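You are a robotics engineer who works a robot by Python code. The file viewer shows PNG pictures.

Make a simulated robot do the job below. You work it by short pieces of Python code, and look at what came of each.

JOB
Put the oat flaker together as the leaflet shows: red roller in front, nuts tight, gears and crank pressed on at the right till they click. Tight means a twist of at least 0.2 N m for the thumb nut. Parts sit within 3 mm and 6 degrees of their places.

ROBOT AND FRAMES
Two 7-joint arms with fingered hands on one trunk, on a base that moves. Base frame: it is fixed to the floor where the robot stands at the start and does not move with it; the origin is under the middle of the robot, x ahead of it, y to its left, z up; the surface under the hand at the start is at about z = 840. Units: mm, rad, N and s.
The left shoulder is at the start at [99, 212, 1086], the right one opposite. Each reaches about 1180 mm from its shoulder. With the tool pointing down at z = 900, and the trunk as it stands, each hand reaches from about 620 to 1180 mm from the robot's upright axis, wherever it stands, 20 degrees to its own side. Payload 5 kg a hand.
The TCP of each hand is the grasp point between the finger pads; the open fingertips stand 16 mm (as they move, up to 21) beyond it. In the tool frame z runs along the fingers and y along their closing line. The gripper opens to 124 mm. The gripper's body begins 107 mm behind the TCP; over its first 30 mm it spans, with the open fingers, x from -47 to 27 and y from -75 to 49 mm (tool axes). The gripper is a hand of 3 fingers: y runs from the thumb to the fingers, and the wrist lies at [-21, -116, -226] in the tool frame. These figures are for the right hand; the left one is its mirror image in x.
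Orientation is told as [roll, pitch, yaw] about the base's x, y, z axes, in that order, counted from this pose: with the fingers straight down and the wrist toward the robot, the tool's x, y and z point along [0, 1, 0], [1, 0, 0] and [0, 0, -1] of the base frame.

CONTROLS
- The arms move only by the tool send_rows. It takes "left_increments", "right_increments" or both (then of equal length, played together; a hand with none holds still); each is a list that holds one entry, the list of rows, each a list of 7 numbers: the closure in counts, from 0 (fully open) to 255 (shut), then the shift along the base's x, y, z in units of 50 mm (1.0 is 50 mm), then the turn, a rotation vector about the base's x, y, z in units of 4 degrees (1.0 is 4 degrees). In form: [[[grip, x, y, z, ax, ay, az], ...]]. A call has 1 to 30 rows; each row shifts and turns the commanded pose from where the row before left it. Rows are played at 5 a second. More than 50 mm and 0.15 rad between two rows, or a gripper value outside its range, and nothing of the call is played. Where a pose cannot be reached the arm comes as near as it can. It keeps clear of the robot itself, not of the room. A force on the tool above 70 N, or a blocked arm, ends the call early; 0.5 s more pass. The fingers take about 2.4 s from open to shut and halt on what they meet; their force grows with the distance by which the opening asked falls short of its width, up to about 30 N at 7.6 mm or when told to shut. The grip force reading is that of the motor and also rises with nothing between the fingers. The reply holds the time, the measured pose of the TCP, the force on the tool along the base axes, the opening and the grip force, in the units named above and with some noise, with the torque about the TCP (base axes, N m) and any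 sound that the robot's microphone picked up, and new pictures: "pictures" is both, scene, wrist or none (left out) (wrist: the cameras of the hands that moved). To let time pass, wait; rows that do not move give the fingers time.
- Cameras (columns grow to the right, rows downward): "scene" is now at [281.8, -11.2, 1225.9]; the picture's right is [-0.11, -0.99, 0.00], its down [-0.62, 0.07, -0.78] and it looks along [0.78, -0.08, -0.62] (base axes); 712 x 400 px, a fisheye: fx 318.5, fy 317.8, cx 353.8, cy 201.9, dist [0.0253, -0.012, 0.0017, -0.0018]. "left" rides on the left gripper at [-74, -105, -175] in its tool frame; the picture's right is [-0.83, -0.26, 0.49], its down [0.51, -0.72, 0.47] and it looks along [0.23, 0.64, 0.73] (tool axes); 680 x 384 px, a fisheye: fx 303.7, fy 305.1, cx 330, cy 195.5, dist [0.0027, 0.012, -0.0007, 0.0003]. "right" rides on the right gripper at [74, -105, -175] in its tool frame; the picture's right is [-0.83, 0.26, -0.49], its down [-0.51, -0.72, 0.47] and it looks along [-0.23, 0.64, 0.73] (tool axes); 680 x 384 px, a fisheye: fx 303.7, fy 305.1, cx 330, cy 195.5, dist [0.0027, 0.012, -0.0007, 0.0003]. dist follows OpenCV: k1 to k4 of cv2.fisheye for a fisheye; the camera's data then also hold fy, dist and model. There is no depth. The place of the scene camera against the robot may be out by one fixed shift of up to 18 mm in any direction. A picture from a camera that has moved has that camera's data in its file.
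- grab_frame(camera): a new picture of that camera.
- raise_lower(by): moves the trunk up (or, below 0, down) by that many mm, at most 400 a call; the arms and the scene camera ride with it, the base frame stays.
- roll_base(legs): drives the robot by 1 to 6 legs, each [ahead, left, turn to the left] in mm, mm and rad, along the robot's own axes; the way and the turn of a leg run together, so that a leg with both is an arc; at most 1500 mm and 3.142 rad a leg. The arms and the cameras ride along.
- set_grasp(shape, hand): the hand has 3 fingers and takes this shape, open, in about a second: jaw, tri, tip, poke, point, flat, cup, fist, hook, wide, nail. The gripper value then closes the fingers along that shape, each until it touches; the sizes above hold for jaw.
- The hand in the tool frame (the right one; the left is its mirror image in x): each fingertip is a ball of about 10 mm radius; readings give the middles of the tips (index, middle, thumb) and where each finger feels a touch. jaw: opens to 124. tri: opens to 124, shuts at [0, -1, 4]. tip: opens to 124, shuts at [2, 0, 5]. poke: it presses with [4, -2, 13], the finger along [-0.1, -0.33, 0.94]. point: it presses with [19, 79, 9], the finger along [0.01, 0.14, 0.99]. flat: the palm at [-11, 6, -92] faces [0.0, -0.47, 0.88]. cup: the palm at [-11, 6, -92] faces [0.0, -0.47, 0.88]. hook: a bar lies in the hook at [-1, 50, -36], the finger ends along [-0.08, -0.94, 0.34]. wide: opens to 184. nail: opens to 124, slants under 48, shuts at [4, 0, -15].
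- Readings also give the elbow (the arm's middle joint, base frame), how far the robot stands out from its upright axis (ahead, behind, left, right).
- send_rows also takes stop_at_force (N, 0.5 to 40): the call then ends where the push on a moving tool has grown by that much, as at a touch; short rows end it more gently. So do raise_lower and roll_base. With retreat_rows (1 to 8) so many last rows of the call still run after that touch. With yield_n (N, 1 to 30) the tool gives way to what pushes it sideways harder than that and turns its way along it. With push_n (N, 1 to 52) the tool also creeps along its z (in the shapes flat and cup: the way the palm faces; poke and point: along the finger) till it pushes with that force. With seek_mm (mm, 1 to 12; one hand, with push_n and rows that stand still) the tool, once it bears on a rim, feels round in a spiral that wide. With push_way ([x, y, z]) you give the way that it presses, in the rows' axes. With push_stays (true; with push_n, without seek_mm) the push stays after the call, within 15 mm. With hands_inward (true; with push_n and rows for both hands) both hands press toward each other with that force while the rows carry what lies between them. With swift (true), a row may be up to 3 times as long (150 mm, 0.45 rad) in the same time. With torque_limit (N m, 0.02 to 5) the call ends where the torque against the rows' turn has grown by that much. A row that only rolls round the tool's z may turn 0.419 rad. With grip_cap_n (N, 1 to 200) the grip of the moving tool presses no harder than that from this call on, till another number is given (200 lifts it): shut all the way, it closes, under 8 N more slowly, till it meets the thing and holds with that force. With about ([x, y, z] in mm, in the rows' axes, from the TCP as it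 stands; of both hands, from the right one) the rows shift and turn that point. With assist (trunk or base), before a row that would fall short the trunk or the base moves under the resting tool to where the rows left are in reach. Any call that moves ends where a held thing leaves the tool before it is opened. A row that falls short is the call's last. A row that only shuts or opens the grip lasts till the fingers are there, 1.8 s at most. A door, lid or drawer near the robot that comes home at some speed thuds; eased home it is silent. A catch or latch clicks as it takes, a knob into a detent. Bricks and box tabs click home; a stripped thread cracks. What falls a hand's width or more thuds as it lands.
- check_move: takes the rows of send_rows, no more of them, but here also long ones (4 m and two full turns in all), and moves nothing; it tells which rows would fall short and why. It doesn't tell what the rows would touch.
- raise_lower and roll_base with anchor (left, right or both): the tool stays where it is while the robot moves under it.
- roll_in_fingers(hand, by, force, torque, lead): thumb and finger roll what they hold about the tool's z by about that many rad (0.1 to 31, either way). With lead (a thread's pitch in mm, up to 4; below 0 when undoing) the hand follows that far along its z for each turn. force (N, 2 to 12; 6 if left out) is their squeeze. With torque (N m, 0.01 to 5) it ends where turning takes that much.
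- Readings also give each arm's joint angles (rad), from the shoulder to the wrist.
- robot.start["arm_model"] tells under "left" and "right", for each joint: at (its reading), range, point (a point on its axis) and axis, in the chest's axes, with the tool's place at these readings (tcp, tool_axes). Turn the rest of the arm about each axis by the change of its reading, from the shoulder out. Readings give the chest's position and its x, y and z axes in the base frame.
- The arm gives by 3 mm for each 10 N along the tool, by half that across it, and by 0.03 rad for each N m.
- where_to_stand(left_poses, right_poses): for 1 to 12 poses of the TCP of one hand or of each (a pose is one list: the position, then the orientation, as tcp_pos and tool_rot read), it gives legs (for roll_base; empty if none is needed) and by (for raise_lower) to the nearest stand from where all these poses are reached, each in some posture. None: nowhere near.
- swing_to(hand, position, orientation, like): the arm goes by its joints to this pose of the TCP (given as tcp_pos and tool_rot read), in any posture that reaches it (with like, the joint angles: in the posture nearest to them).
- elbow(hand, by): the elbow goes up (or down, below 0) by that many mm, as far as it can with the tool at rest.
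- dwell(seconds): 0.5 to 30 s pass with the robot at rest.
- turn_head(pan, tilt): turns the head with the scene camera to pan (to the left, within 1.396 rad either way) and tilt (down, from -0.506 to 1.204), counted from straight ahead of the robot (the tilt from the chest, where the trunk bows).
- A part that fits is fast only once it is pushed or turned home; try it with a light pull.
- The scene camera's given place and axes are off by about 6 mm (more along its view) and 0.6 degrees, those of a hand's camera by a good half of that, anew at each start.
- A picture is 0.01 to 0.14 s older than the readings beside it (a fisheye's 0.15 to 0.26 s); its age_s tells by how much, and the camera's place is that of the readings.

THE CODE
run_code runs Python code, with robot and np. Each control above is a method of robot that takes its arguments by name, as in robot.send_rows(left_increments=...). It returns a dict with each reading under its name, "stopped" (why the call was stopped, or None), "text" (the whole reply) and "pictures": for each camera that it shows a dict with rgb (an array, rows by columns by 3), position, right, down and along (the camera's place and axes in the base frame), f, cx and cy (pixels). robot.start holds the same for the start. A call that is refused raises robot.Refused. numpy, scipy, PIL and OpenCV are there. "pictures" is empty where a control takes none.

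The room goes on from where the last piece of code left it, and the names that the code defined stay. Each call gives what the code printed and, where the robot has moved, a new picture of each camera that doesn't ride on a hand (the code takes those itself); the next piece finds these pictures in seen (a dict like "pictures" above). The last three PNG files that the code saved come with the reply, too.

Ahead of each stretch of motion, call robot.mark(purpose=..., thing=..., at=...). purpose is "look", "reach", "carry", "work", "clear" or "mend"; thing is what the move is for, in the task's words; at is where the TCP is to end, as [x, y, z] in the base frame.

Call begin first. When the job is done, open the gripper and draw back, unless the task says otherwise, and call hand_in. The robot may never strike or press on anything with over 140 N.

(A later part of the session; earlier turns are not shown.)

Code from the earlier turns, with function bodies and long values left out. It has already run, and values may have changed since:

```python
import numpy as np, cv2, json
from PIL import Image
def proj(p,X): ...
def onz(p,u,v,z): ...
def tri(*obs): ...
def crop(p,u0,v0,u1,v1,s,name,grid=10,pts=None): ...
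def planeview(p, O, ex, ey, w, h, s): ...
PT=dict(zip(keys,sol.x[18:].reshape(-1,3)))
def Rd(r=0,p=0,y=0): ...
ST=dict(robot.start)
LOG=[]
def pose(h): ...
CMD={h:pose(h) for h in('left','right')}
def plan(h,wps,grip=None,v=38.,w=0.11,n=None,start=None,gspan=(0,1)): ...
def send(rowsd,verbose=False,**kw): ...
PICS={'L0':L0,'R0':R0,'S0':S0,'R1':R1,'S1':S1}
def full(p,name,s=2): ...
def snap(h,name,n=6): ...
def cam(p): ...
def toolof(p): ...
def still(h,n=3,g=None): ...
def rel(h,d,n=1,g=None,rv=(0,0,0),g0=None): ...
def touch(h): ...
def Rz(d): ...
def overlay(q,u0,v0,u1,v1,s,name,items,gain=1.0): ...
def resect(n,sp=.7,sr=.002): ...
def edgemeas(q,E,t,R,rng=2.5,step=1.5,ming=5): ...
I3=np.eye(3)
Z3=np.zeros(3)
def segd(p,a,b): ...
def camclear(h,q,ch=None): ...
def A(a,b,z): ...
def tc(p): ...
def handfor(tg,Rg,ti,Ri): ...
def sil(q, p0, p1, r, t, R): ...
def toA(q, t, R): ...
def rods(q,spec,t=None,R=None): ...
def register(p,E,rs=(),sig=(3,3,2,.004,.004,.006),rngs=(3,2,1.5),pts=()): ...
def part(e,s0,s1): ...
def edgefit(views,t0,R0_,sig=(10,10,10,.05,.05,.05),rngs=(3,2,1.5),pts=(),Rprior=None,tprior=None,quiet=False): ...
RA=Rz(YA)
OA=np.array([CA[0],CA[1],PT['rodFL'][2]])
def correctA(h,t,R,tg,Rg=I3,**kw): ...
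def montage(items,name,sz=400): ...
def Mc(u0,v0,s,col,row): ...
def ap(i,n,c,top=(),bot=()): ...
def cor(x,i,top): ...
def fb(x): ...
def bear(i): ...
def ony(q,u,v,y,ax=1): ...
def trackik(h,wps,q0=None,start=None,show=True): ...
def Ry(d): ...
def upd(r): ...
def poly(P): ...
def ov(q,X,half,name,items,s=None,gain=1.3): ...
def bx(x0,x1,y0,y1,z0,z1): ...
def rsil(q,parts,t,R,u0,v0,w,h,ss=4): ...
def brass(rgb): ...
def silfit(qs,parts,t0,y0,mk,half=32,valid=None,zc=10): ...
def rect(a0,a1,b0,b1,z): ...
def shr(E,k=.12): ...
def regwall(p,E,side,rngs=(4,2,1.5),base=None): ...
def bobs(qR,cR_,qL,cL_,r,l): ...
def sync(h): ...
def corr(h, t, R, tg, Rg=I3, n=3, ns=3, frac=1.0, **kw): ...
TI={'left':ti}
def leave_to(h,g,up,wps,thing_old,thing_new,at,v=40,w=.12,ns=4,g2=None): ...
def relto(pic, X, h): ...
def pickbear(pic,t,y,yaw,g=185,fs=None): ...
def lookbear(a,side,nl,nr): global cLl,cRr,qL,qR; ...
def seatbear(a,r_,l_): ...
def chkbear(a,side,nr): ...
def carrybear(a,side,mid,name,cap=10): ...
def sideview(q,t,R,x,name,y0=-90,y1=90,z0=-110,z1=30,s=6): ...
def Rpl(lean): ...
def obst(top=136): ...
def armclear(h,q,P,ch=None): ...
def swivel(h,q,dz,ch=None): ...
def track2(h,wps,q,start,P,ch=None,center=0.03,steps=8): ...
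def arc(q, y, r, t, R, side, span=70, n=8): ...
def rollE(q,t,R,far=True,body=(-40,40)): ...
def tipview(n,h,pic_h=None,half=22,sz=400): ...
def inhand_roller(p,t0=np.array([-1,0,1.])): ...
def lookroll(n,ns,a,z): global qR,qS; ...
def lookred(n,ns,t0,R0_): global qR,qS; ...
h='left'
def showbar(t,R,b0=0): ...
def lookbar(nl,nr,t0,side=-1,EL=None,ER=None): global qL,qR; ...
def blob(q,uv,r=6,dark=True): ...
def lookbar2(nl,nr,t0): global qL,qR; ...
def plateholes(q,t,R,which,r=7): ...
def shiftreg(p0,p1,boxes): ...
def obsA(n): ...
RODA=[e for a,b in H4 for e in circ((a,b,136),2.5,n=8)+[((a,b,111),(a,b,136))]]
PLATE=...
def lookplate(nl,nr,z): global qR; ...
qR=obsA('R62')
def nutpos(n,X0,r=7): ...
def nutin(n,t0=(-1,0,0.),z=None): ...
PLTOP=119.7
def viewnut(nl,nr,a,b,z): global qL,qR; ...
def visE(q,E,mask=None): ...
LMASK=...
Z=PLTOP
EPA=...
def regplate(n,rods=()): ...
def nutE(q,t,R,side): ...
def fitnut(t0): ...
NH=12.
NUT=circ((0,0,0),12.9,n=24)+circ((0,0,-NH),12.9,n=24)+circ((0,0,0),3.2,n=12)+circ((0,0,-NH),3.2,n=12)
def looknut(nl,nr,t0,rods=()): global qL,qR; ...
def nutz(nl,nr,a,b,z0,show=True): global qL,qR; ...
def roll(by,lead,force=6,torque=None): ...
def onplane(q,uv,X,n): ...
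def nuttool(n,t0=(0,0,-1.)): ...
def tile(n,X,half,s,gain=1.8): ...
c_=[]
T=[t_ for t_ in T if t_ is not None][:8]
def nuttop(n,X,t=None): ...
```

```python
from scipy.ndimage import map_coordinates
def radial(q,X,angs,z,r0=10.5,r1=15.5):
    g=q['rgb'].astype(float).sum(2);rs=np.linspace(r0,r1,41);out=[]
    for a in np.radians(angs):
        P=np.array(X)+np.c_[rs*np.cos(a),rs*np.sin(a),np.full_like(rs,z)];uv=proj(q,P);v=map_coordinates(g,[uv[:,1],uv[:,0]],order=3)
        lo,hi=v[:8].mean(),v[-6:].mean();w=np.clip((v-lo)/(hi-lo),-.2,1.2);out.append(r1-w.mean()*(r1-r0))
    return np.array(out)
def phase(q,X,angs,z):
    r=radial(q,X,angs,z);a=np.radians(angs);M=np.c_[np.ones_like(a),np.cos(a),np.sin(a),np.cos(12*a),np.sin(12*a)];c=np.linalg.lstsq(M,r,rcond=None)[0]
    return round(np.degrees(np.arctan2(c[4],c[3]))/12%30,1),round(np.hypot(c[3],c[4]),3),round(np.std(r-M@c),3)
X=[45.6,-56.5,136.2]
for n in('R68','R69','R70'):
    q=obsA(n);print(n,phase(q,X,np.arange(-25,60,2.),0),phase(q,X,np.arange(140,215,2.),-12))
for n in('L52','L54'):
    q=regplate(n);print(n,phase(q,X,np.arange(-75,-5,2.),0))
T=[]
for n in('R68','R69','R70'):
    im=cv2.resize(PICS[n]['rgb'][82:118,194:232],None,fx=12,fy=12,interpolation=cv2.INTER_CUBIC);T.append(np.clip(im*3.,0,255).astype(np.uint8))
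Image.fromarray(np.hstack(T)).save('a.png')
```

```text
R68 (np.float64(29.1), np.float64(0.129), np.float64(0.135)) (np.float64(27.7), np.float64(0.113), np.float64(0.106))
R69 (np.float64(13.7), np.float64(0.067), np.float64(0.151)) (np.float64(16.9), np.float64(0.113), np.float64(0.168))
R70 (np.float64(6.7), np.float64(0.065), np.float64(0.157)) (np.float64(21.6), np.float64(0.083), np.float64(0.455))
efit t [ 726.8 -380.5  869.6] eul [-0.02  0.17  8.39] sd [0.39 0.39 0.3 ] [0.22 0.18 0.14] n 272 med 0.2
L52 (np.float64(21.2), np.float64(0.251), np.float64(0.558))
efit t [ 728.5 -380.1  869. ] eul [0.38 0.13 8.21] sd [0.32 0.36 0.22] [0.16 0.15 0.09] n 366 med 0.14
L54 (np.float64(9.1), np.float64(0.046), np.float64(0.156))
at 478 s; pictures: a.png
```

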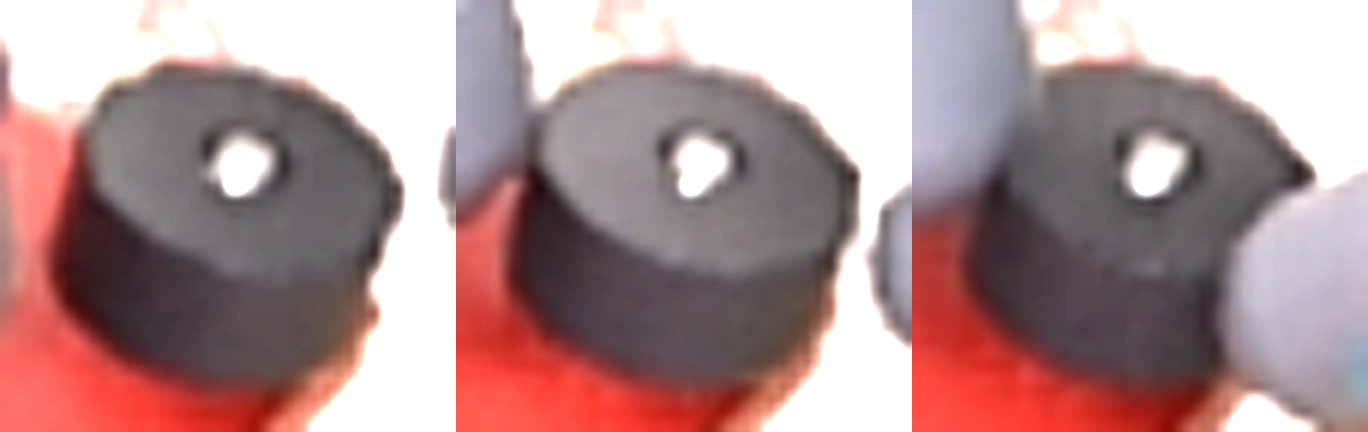

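```python
r=send({h:rel(h,CMD[h][1]@[1.6,0,0],2)+still(h,2)})
print(ST.get('left_mean force'))
TQ=[]
for i in range(2):
    r=send({h:rel(h,[0,0,0],4,rv=(0,0,-7))+still(h,1)},torque_limit=0.15)
    TQ.append(ST['left_wrist_torque'][2]);touch(h)
    if r['stopped'] or TQ[-1]>.26:break
snap('right','R71');q=obsA('R71');print(phase(q,X,np.arange(-25,60,2.),0))
Xn=nuttool('L55')
```

```text
DEV left [-3.1 -1.1  1. ] 0.006
  >> ["left joints allow a turn about the tool's z of: [0.349, -1.396]"]
left: t=478.4 pos=[780.2, -432.0, 1004.6] rpy=[0.3, 0.5, -77.1] F=[-7.5, -0.9, 0.2] T=[-0.09, -0.01, 0.22] open=19.0 gf=20.4
[-7.26, 0.61, -0.07]
DEV left [-3.5 -1.   0.9] 0.007
  >> ["left joints allow a turn about the tool's z of: [0.175, -1.571]"]
left: t=479.7 pos=[779.8, -431.9, 1004.5] rpy=[0.3, 0.5, -84.0] F=[-8.0, 0.5, -0.3] T=[-0.06, -0.01, 0.23] open=19.0 gf=19.8
left {'left_fingertips': [[-2.8, 17.0, 5.3], [12.0, -2.7, -70.7], [-2.2, -20.6, 3.1]], 'left_touch': [[-2.3, 11.0, 4.5], None, [-0.9, -13.6, 2.9]]}
DEV left [-3.2 -0.8  0.8] 0.011
  >> ["left joints allow a turn about the tool's z of: [0.175, -1.571]"]
left: t=480.8 pos=[780.1, -431.7, 1004.4] rpy=[0.2, 0.1, -90.8] F=[-8.2, 0.9, 0.2] T=[-0.04, 0.02, 0.25] open=19.6 gf=20.7
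left {'left_fingertips': [[-5.0, 18.0, 5.7], [12.0, -2.7, -70.7], [-2.2, -20.6, 3.1]], 'left_touch': [[-3.6, 10.6, 5.4], None, [-2.7, -14.2, 2.8]]}
(np.float64(3.5), np.float64(0.139), np.float64(0.181))
efit t [ 0.6 -1.1 -0.8] eul [-180.    0.   -0.] sd [0.54 0.78 1.05] [0.06 0.06 0.06] n 39 med 0.19
b.png u0,v0,s 284 219 8
at 481 s; pictures: scene, b.png
```

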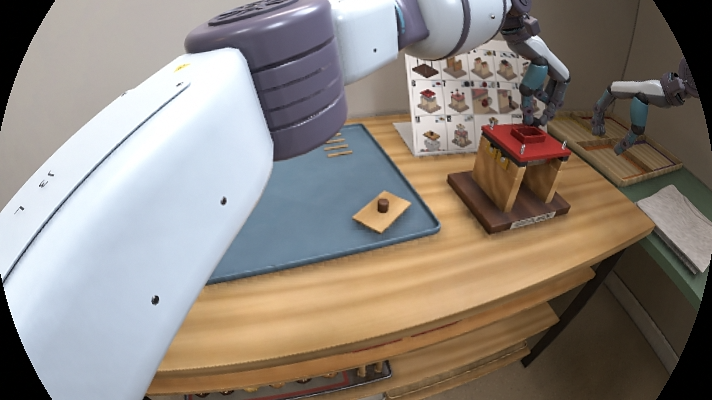

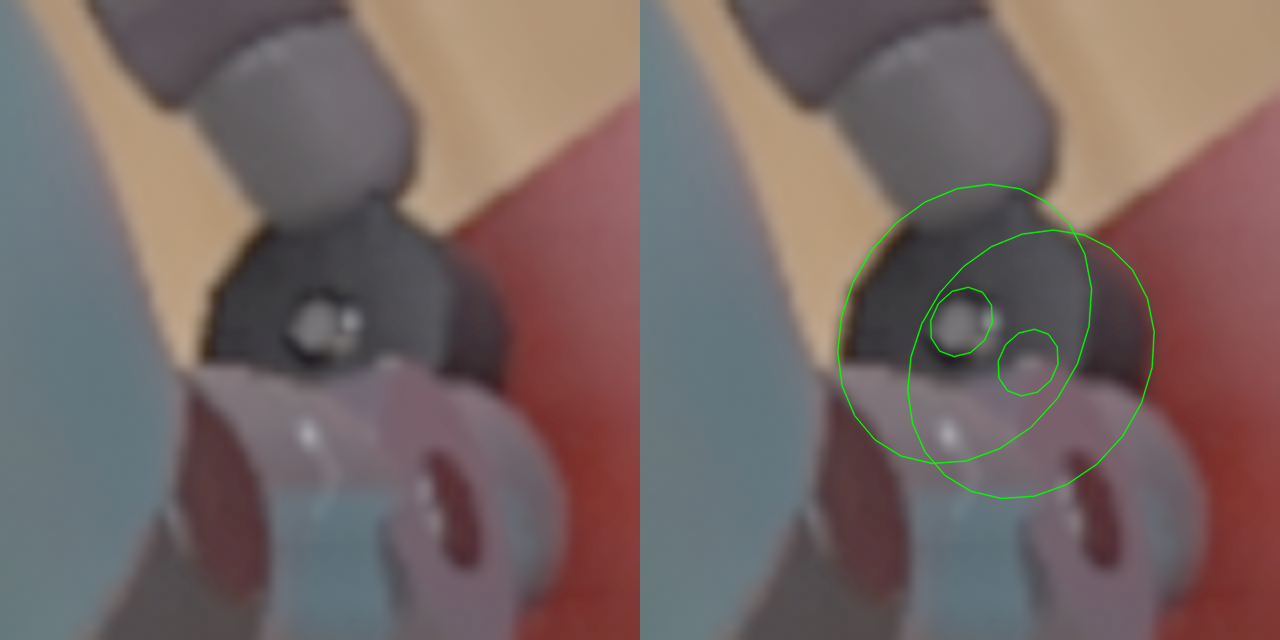

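```python
r=send({h:still(h,1,182)})
CMD[h]=sync(h);print(CMD[h][0])
r=send({h:plan(h,[([781.6,-431.2,1003.4],Rd(0,0,-45))],w=.14)+still(h,3)})
Xn=nuttool('L56');touch(h)
```

```text
DEV left [-3.3 -0.9  0.4] 0.017
  >> ["left joints allow a turn about the tool's z of: [0.175, -1.571]"]
left: t=483.4 pos=[780.0, -431.8, 1004.0] rpy=[0.0, 0.1, -90.5] F=[0.0, 0.9, -0.7] T=[0.01, 0.0, 0.0] open=34.7 gf=0.0
[ 780.87056697 -432.1148062  1004.07435008]
  >> ["left joints allow a turn about the tool's z of: [0.873, -0.873]"]
left: t=485.6 pos=[782.3, -430.6, 1003.2] rpy=[0.2, 0.3, -46.1] F=[0.8, 0.2, -0.9] T=[-0.01, -0.01, -0.02] open=34.7 gf=0.0
efit t [-2.5 -0.5 -1.6] eul [180.  -0.  -0.] sd [0.47 0.77 1.09] [0.06 0.06 0.06] n 43 med 0.4
b.png u0,v0,s 286 216 8
left {'left_fingertips': [[-1.3, 27.7, 4.4], [12.5, -4.0, -56.7], [-0.7, -29.0, 4.1]]}
at 486 s; pictures: scene, b.png
```

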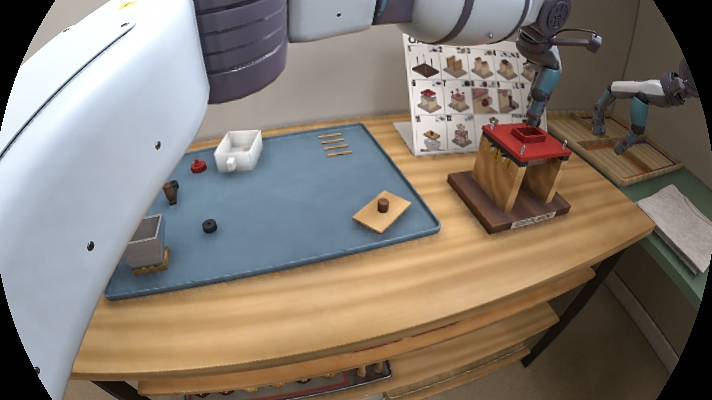

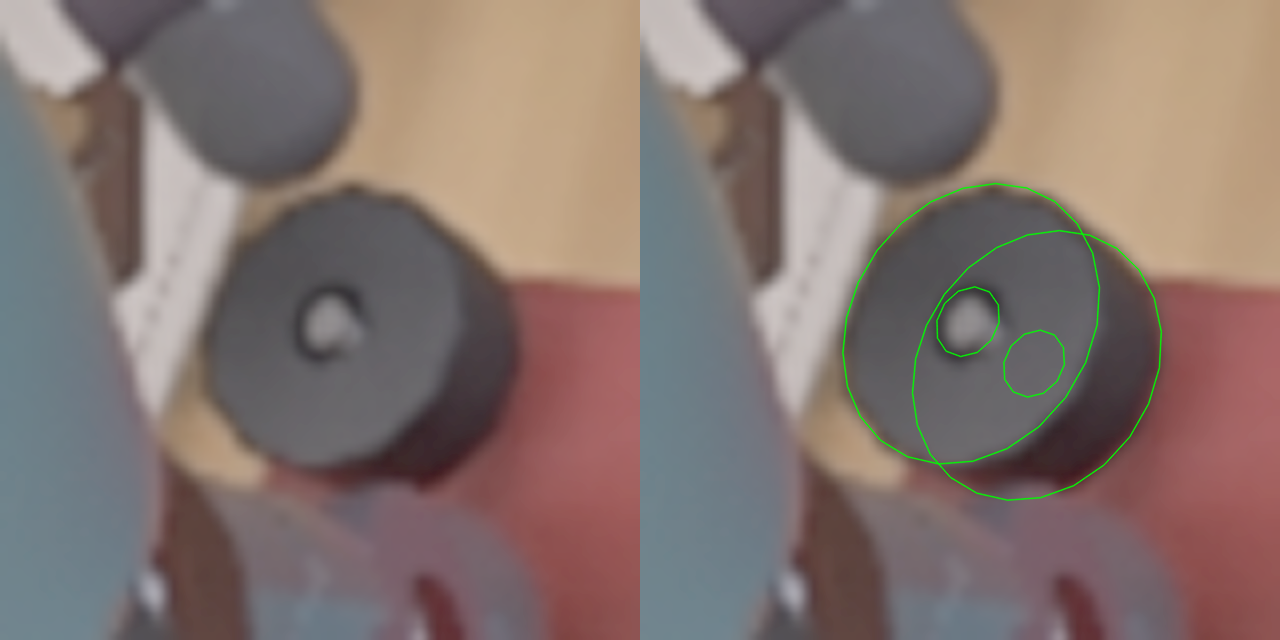

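```python
r=send({h:rel(h,CMD[h][1]@[-.6,0,0],1)+still(h,1,255)+still(h,2,255)},grip_cap_n=27)
touch(h);print(ST.get('left_mean force'));T0=ST['left_wrist_torque'][2]
for i in range(4):
    r=send({h:rel(h,[0,0,0],5,rv=(0,0,-10))+still(h,1)},torque_limit=float(max(.05,.33-max(0,ST['left_wrist_torque'][2]))))
    touch(h)
    if r['stopped'] or ST['left_wrist_torque'][2]>.29:break
snap('right','R72');q=obsA('R72');print(phase(q,X,np.arange(-25,60,2.),0))
Xn=nuttool('L57')
```

```text
>> ["left joints allow a turn about the tool's z of: [0.873, -0.873]"]
left: t=487.7 pos=[782.4, -431.1, 1003.3] rpy=[0.2, 0.2, -46.1] F=[1.8, -1.6, 0.7] T=[-0.05, 0.02, 0.01] open=16.9 gf=26.1
left {'left_fingertips': [[-2.6, 18.6, 4.7], [11.5, -4.2, -67.5], [0.0, -19.9, 2.7]], 'left_touch': [[-2.0, 12.2, 4.8], None, [-0.2, -11.9, 2.8]]}
[1.54, -1.21, -0.13]
DEV left [ 3.2  2.4 -0.3] 0.015
  >> ["left joints allow a turn about the tool's z of: [0.698, -1.047]"]
left: t=489.1 pos=[784.4, -429.2, 1003.1] rpy=[0.7, 0.3, -55.4] F=[0.1, 1.0, 0.2] T=[-0.01, -0.01, 0.17] open=16.6 gf=27.5
left {'left_fingertips': [[-2.7, 18.4, 4.9], [12.4, -3.1, -70.5], [-3.3, -20.3, 4.4]], 'left_touch': [[-3.8, 12.1, 5.6], None, [-3.3, -13.2, 4.2]]}
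  >> ["left joints allow a turn about the tool's z of: [0.524, -1.222]", 'stopped in row 6 (left hand): the torque grew by the amount asked; the commanded pose is now the measured one']
STOPPED stopped in row 6 (left hand): the torque grew by the amount asked; the commanded pose is now the measured one
left: t=491.4 pos=[784.2, -429.3, 1002.8] rpy=[0.8, 0.2, -64.6] F=[2.4, -1.7, 0.9] T=[-0.06, -0.04, 0.24] open=17.1 gf=26.4
left {'left_fingertips': [[-3.3, 19.2, 5.5], [11.4, -1.6, -71.6], [-2.1, -20.1, 4.2]], 'left_touch': [[-3.2, 14.0, 5.9], None, [-2.1, -13.0, 3.3]]}
(np.float64(0.3), np.float64(0.146), np.float64(0.158))
efit t [-3.6 -0.1 -1.3] eul [180.   0.  -0.] sd [0.45 0.83 1.07] [0.06 0.06 0.06] n 34 med 0.23
b.png u0,v0,s 288 215 8
at 491 s; pictures: scene, b.png
```

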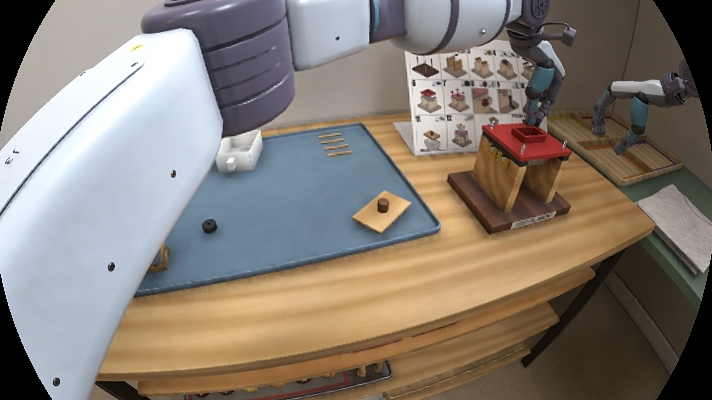

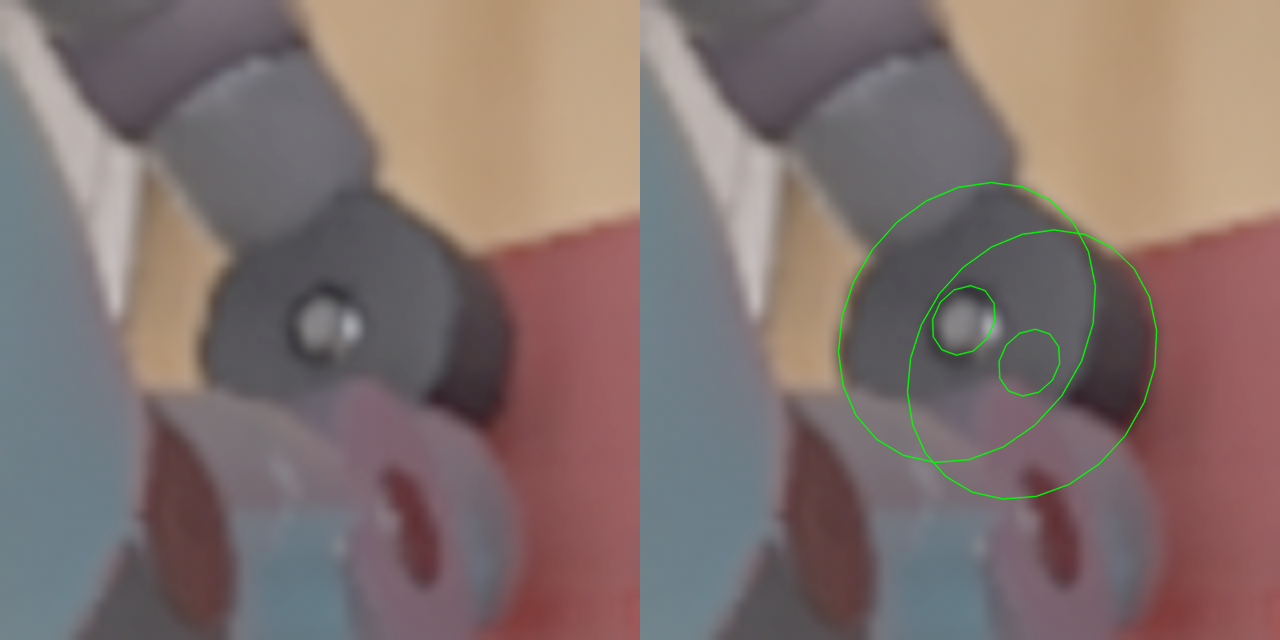

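```python
CMD[h]=sync(h)
wps=[([770,-290,1045],Rd(0,0,-52)),([715,90,1005],Rd(0,0,-18)),([692,206,925],Rd(0,0,-8))]
r=leave_to(h,180,42,wps,'thumb nut','second thumb nut',[696,209,861],v=42,w=.12,g2=168)
p=snap('left','L58');X=nutpos('L58',np.array(PT['nutM']));g=relto(PICS['L58'],X,h);print(X,g,CMD[h][0],pose(h)[0]);full(p,'a.png')
```

```text
>> ["left joints allow a turn about the tool's z of: [0.524, -1.222]"]
left: t=493.0 pos=[783.3, -430.1, 1003.8] rpy=[0.6, 0.2, -65.1] F=[0.2, 0.4, -0.6] T=[0.0, 0.01, 0.01] open=35.3 gf=0.0
DEV left [-4.   0.1  0.3] 0.007
  >> ["left joints allow a turn about the tool's z of: [3.84, -2.094]"]
left: t=498.3 pos=[688.0, 206.1, 925.3] rpy=[0.1, 0.0, -8.4] F=[0.2, 0.4, -0.6] T=[-0.02, 0.01, 0.04] open=38.2 gf=0.1
[696.63389374 208.98207365 862.7       ] [699.11736168 208.67110559 862.865899  ] [692. 206. 925.] [688.  206.1 925.3]
at 498 s; pictures: scene, a.png
```

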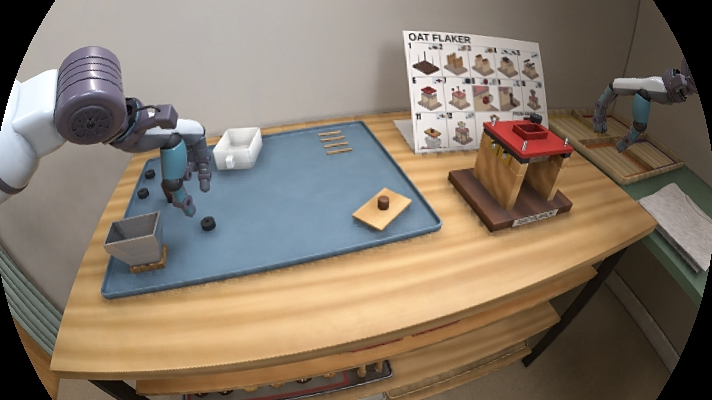

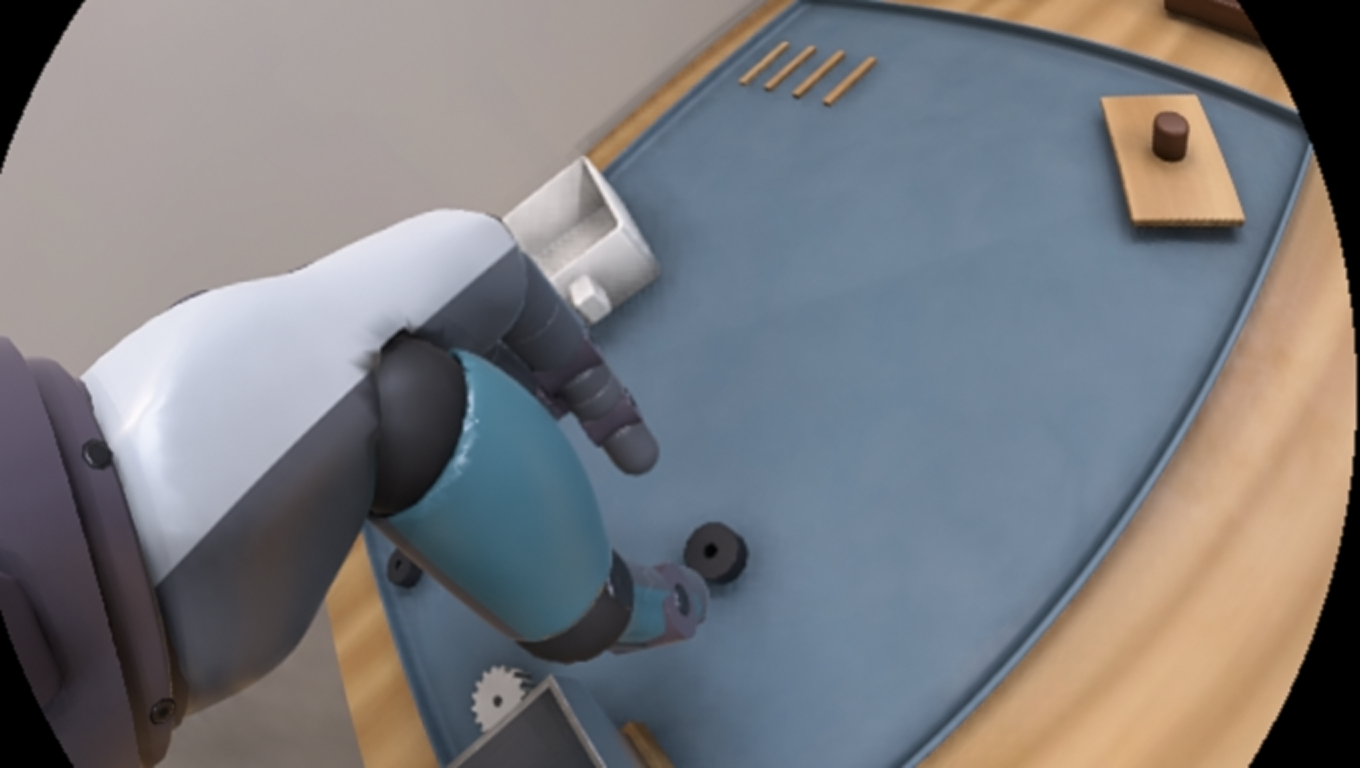

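```python
def downnut(g,n):
    Rg=CMD[h][1];g=g+Rg@[1.0,.5,0]
    r=send({h:plan(h,[([g[0],g[1],873],Rg)],v=22)})
    r=send({h:plan(h,[([g[0],g[1],g[2]-.6],Rg)],n=4)+still(h,3)},stop_at_force=2.5);touch(h)
    return nutin(n,z=(pose(h)[0][2]+toolof(snap('left','_t',1))[0][2])/2-862.7)
X=downnut(g,'L59')
```

```text
DEV left [ 0.4 -3.   0.6] 0.007
  >> ["left joints allow a turn about the tool's z of: [3.84, -2.269]"]
left: t=499.7 pos=[700.2, 206.6, 873.6] rpy=[0.1, 0.0, -8.4] F=[-0.9, 0.4, -0.4] T=[0.02, 0.0, -0.03] open=38.2 gf=0.0
  >> ["left joints allow a turn about the tool's z of: [3.84, -1.92]"]
left: t=501.3 pos=[700.3, 208.9, 863.2] rpy=[0.1, 0.0, -8.4] F=[0.2, 0.9, 0.9] T=[0.01, -0.04, -0.01] open=38.2 gf=0.0
left {'left_fingertips': [[-0.5, 30.3, 6.7], [13.4, -4.8, -57.2], [0.0, -31.8, 3.9]]}
nut top in tool [ 0.5 -3.2  0. ]
a.png u0,v0,s 285 222 8
at 501 s; pictures: scene, a.png
```

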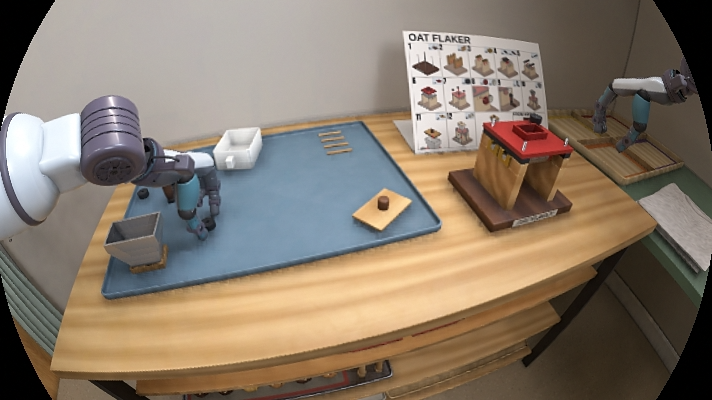

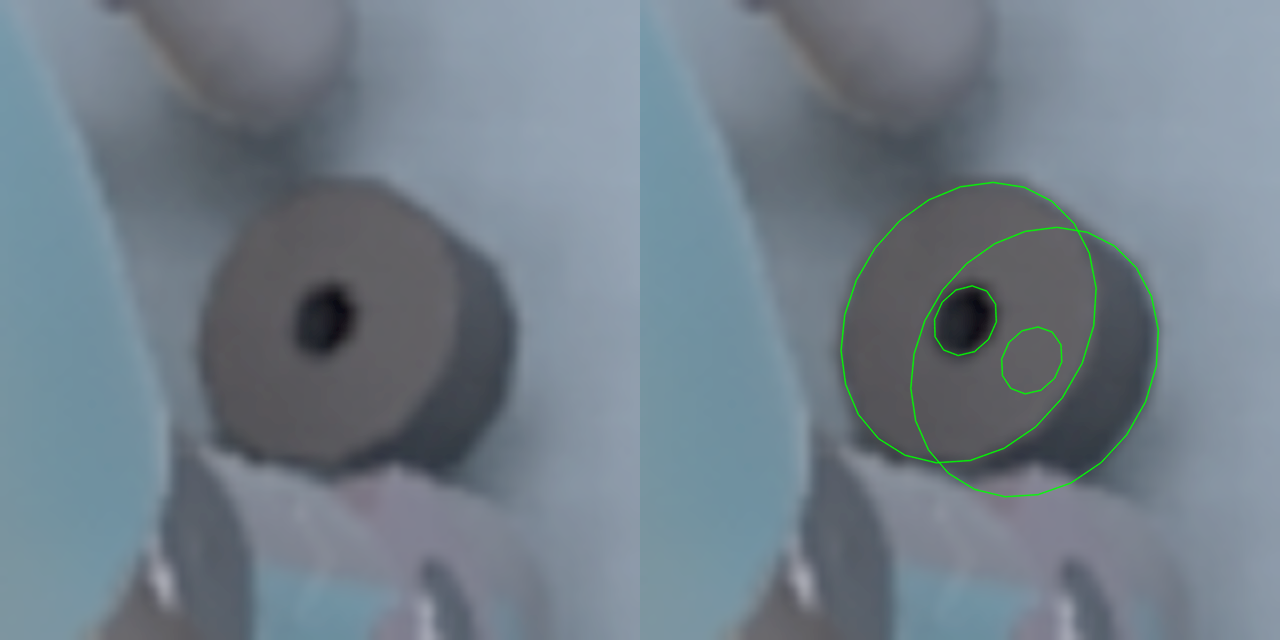

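```python
def takenut(X,a,b,name):
    Rg=CMD[h][1]
    r=send({h:rel(h,Rg@[(X[0]+.8)*.9,(X[1]+.6)*.9,np.clip(X[2]+.5,-1,1.5)],1,g=178)+still(h,1,255)+still(h,1,255)},grip_cap_n=8);touch(h)
    robot.mark(purpose='carry',thing=name,at=A(a,b,141).round().tolist())
    r=send({h:plan(h,[(CMD[h][0]+[0,0,22],None)],v=10)});touch(h)
    assert 20<ST['left_opening']<33
takenut(X,-46,56,'second thumb nut')
TI[h]=np.array([-.5,0,-.5]);Rh=Rd(0,0,-78)
ph=A(-46,56,157.5)-Rh@TI[h];print(ph);p0=CMD[h][0]
wps=[(p0+[0,-40,70],Rd(0,0,-16)),([685,-140,1025],Rd(0,0,-55)),(ph+[0,40,12],Rd(0,0,-75)),(ph,Rh)]
r=send({h:plan(h,wps,v=38,w=.11)+still(h,4)});touch(h)
t,R=looknut('L60','R73',[-46,56,157],[(-46,-56)])
```

```text
>> ["left joints allow a turn about the tool's z of: [3.84, -1.92]"]
left: t=503.2 pos=[698.4, 209.3, 862.0] rpy=[0.1, -0.1, -8.4] F=[1.4, -0.9, 1.2] T=[0.0, -0.04, 0.03] open=20.4 gf=8.2
left {'left_fingertips': [[-2.0, 17.8, 5.4], [12.8, -3.7, -65.4], [-0.3, -23.9, 3.0]], 'left_touch': [[-2.4, 11.9, 6.6], None, [1.0, -15.0, 2.5]]}
  >> ["left joints allow a turn about the tool's z of: [3.84, -2.269]"]
left: t=504.6 pos=[696.6, 209.9, 885.3] rpy=[0.1, 0.0, -8.4] F=[0.4, 0.0, -0.5] T=[0.0, 0.0, 0.0] open=20.4 gf=8.0
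left {'left_fingertips': [[-2.0, 17.8, 5.4], [12.8, -2.9, -71.1], [-0.3, -23.9, 3.0]], 'left_touch': [[-3.2, 10.4, 5.1], None, [0.3, -14.9, 2.2]]}
[ 675.32938341 -333.2262719  1022.62267503]
DEV left [ 0.5 -2.1  1.7] 0.006
  >> ["left joints allow a turn about the tool's z of: [1.571, -2.443]"]
left: t=509.3 pos=[675.8, -335.3, 1024.3] rpy=[-0.1, -0.1, -78.3] F=[-0.2, -0.5, 0.2] T=[0.03, -0.02, -0.01] open=20.2 gf=8.4
left {'left_fingertips': [[-2.0, 17.8, 5.4], [12.8, -2.9, -71.1], [-0.3, -23.9, 3.0]], 'left_touch': [[-3.0, 9.8, 5.2], None, [0.1, -15.2, 3.2]]}
shift [0.01  0.055]
efit t [ 727.7 -381.3  866.7] eul [-0.1   0.03  9.53] sd [0.7  0.89 1.24] [0.22 0.22 0.22] n 78 med 0.34
rod -46 -56 [-3.8  5.3  0. ]
tri [-46.   55.6 159.1] [1.4, 1.4]
efit t [-47.2  56.  158.3] eul [ 0.43 -1.05 -0.  ] sd [0.14 0.12 0.14] [2.32 2.39 0.06] n 47 med 0.11
top [-47.2  56.  158.3] bottom [-47.   56.1 146.3]
a.png u0,v0,s 18 49 10
b.png u0,v0,s 297 224 8
at 509 s; pictures: scene, a.png, b.png
```

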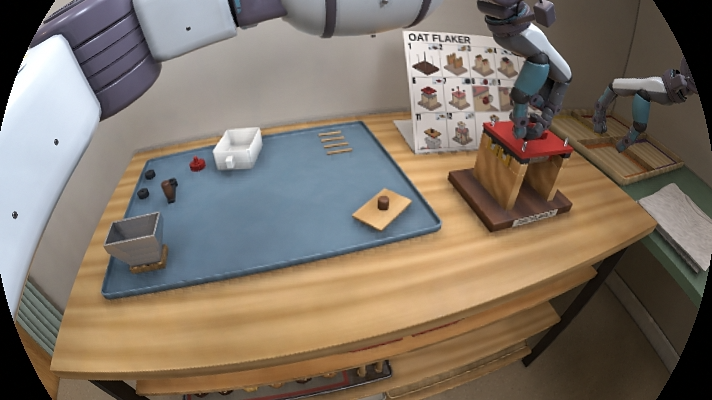

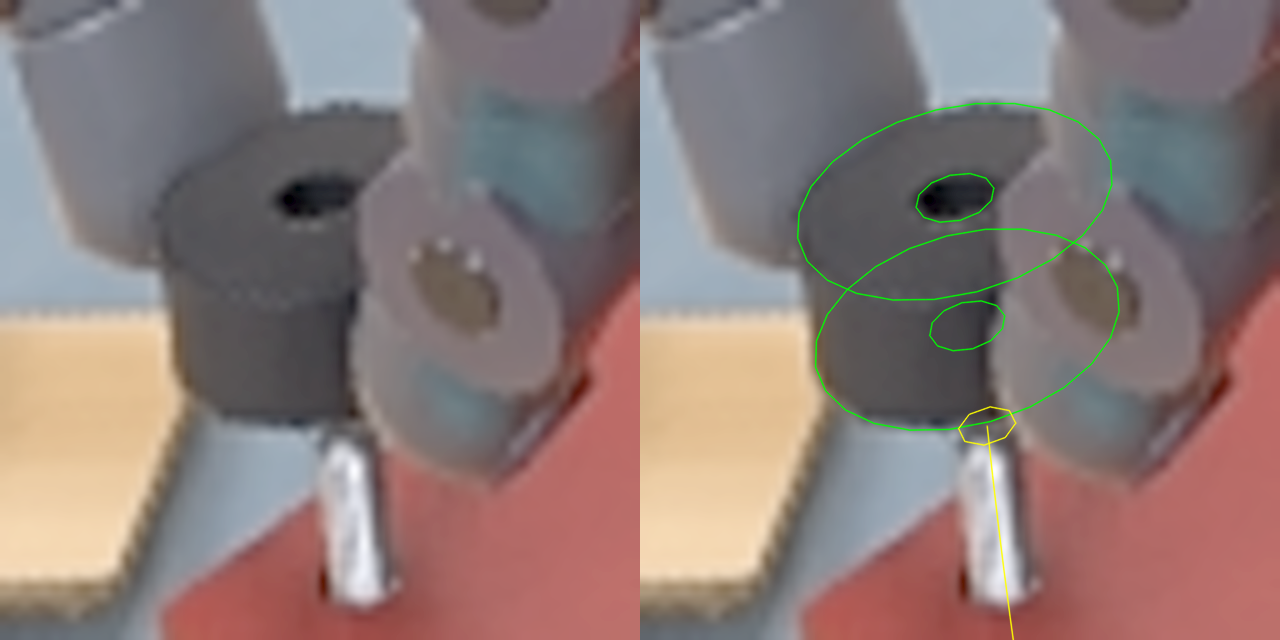

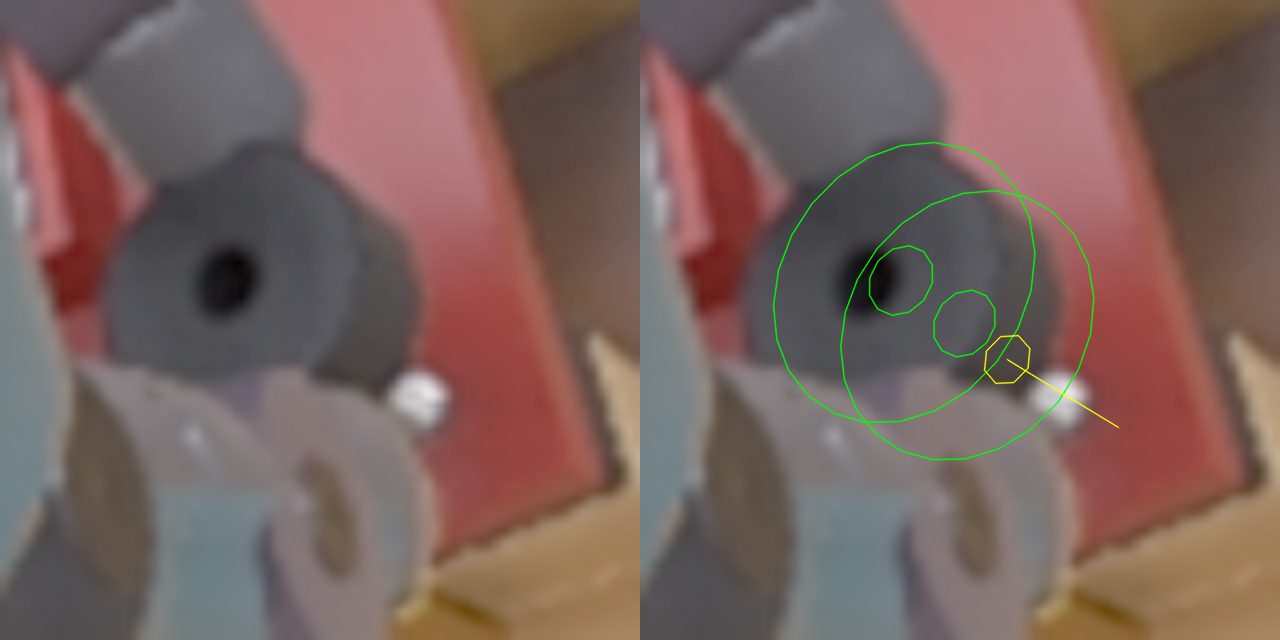

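```python
q=toA(cam('L60'),OA+[0,0,2.5],RA)
overlay(q,240,90,460,330,5,'a.png',[(PLATE,np.array([0,0,PLTOP]),I3,(0,255,255)),(RODA,Z3,I3,(255,255,0))],1.3)
```

```text
at 509 s; pictures: a.png
```

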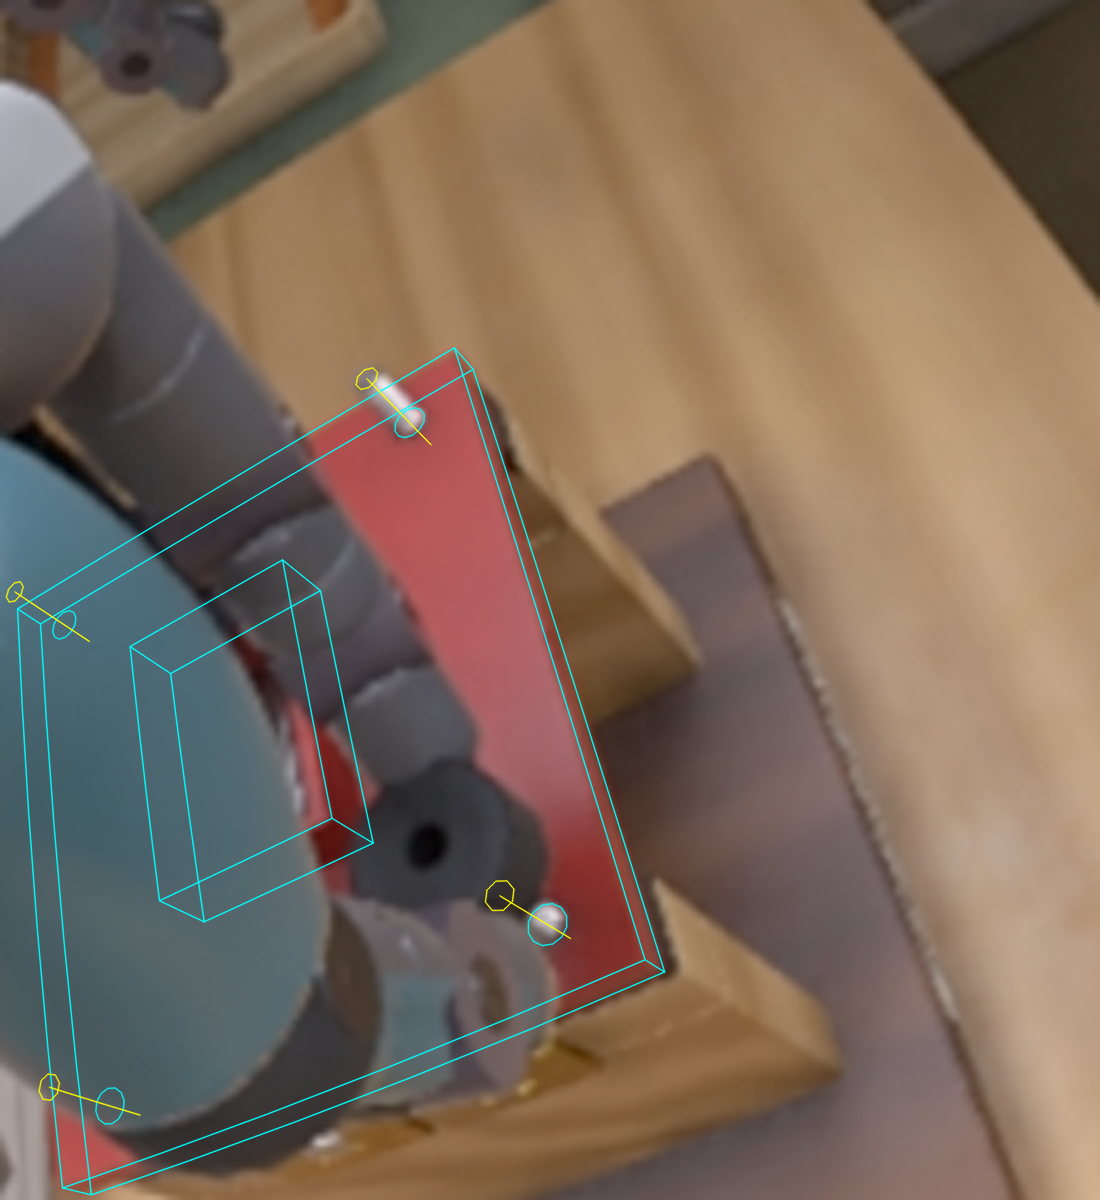

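```python
def regplate(n,rods=()):
    qq=cam(n);q=toA(qq,OA+[0,0,2.5],RA);c=q['position']
    zf=Z-8 if c[0]<-70 else Z;zl=Z-8 if c[1]>80 else Z;zr=Z-8 if c[1]<-80 else Z
    E=[((-59.8,-64,zf),(-59.8,64,zf)),((59.8,-64,Z),(59.8,64,Z)),((-55,-68.3,zr),(55,-68.3,zr)),((-55,68.3,zl),(55,68.3,zl))]+EPA[4:]
    E=visE(q,E,LMASK)
    t,R=edgefit([(qq,E)],OA+[0,0,2.5],RA,sig=(3,3,1.2,.003,.003,.006),rngs=(4,2.5,1.5));q=toA(qq,t,R)
    for a,b in rods:
        uv=proj(q,[a,b,122]);u2=blob(q,uv,5,False);print('rod foot',a,b,(onz(q,*u2,122)-[a,b,122]).round(1))
    return q
qL=regplate('L60',[(-46,56)])
def fitnut(t0,ER=((-NH,-60,60),(0,120,240)),hole=True):
    t0=np.array(t0,float)
    pts=[(qR,(0,0,0),blob(qR,blob(qR,proj(qR,t0),6),5)),(qL,(0,0,0),blob(qL,blob(qL,proj(qL,t0),9),7))]
    X,e=tri(*[(q,*uv) for q,_,uv in pts]);print('tri',X.round(1),e)
    t,R=edgefit([(qR,nutE(qR,X,I3,ER)),(qL,nutE(qL,X,I3,[(-NH,20,80),(0,130,250)]))],X,I3,sig=(3,3,3,.08,.08,.001),rngs=(2,1.5),pts=pts*3)
    print('top',t.round(1),'hub',(t+R@[0,0,-16.4]).round(1))
    it=[(NUT,t,R,(0,255,0)),(RODA,Z3,I3,(255,255,0)),(PLATE,np.array([0,0,PLTOP]),I3,(0,255,255))]
    ov(qR,t-[0,0,12],32,'a.png',it,s=10,gain=1.7);ov(qL,t-[0,0,12],40,'b.png',it,s=8,gain=1.7);return t,R
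t,R=fitnut([-46,56,158],((-NH,-70,0),(0,170,260)))
```

```text
efit t [ 729.3 -382.5  869.4] eul [-0.05 -0.01  9.1 ] sd [0.58 0.79 1.  ] [0.17 0.17 0.21] n 85 med 0.49
rod foot -46 56 [-1.6  1.8  0. ]
tri [-46.7  56.9 157.6] [0.1, 0.1]
efit t [-46.7  56.9 157.6] eul [ 1.27 -0.36 -0.  ] sd [0.15 0.13 0.15] [1.72 1.71 0.06] n 65 med 0.19
top [-46.7  56.9 157.6] hub [-46.6  57.3 141.2]
a.png u0,v0,s 18 49 10
b.png u0,v0,s 293 224 8
at 509 s; pictures: a.png, b.png
```

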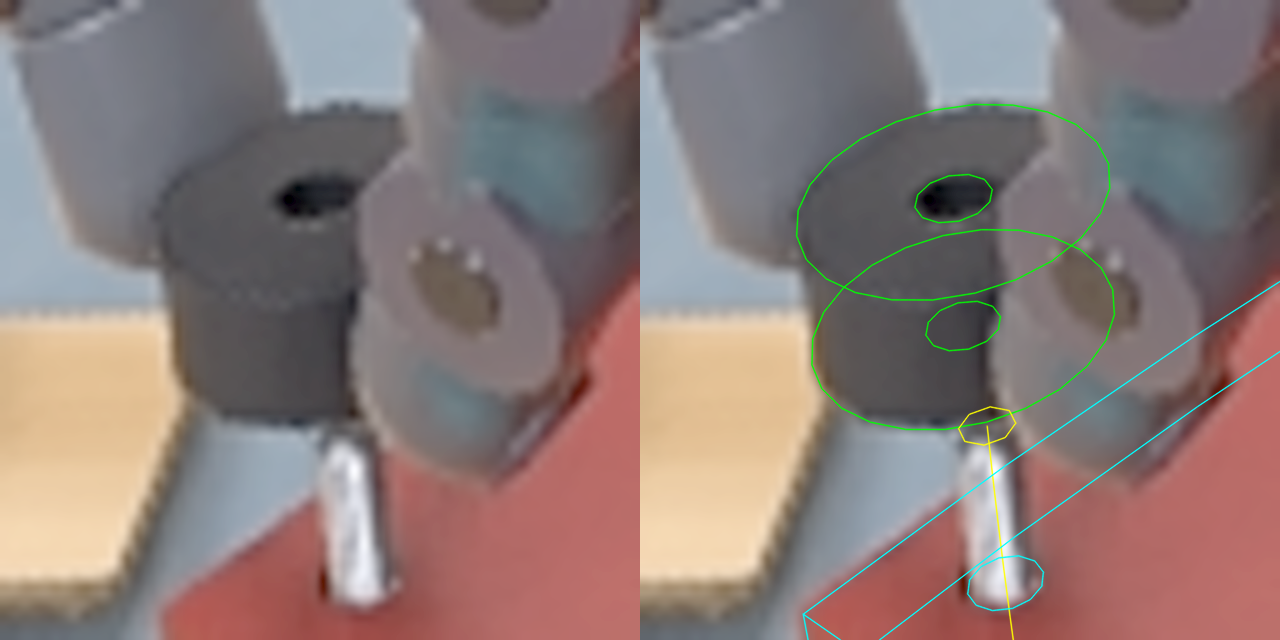

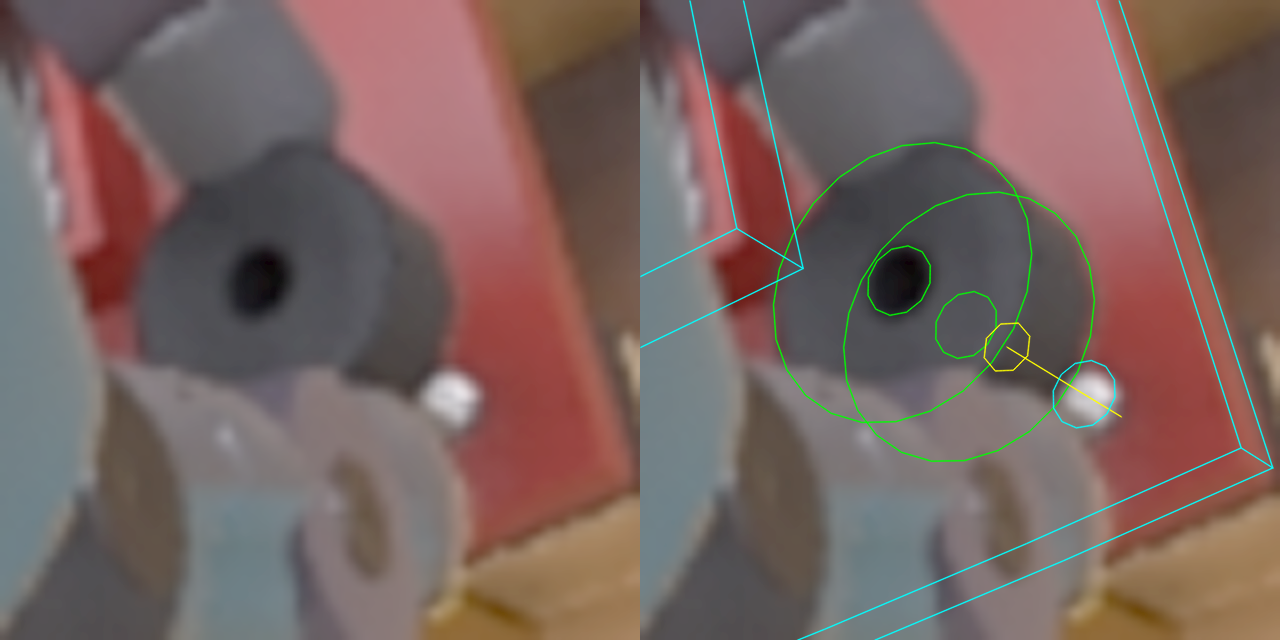

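```python
qL['cx']+=0.9;qL['cy']+=1.0
t,R=fitnut([-46,56,158],((-NH,-70,0),(0,170,260)))
```

```text
tri [-46.8  56.3 158.1] [0.2, 0.2]
efit t [-46.9  56.4 158. ] eul [-0.28 -2.73  0.01] sd [0.14 0.12 0.14] [1.79 1.73 0.06] n 65 med 0.2
top [-46.9  56.4 158. ] hub [-46.1  56.3 141.7]
a.png u0,v0,s 18 49 10
b.png u0,v0,s 294 224 8
at 509 s; pictures: a.png, b.png
```

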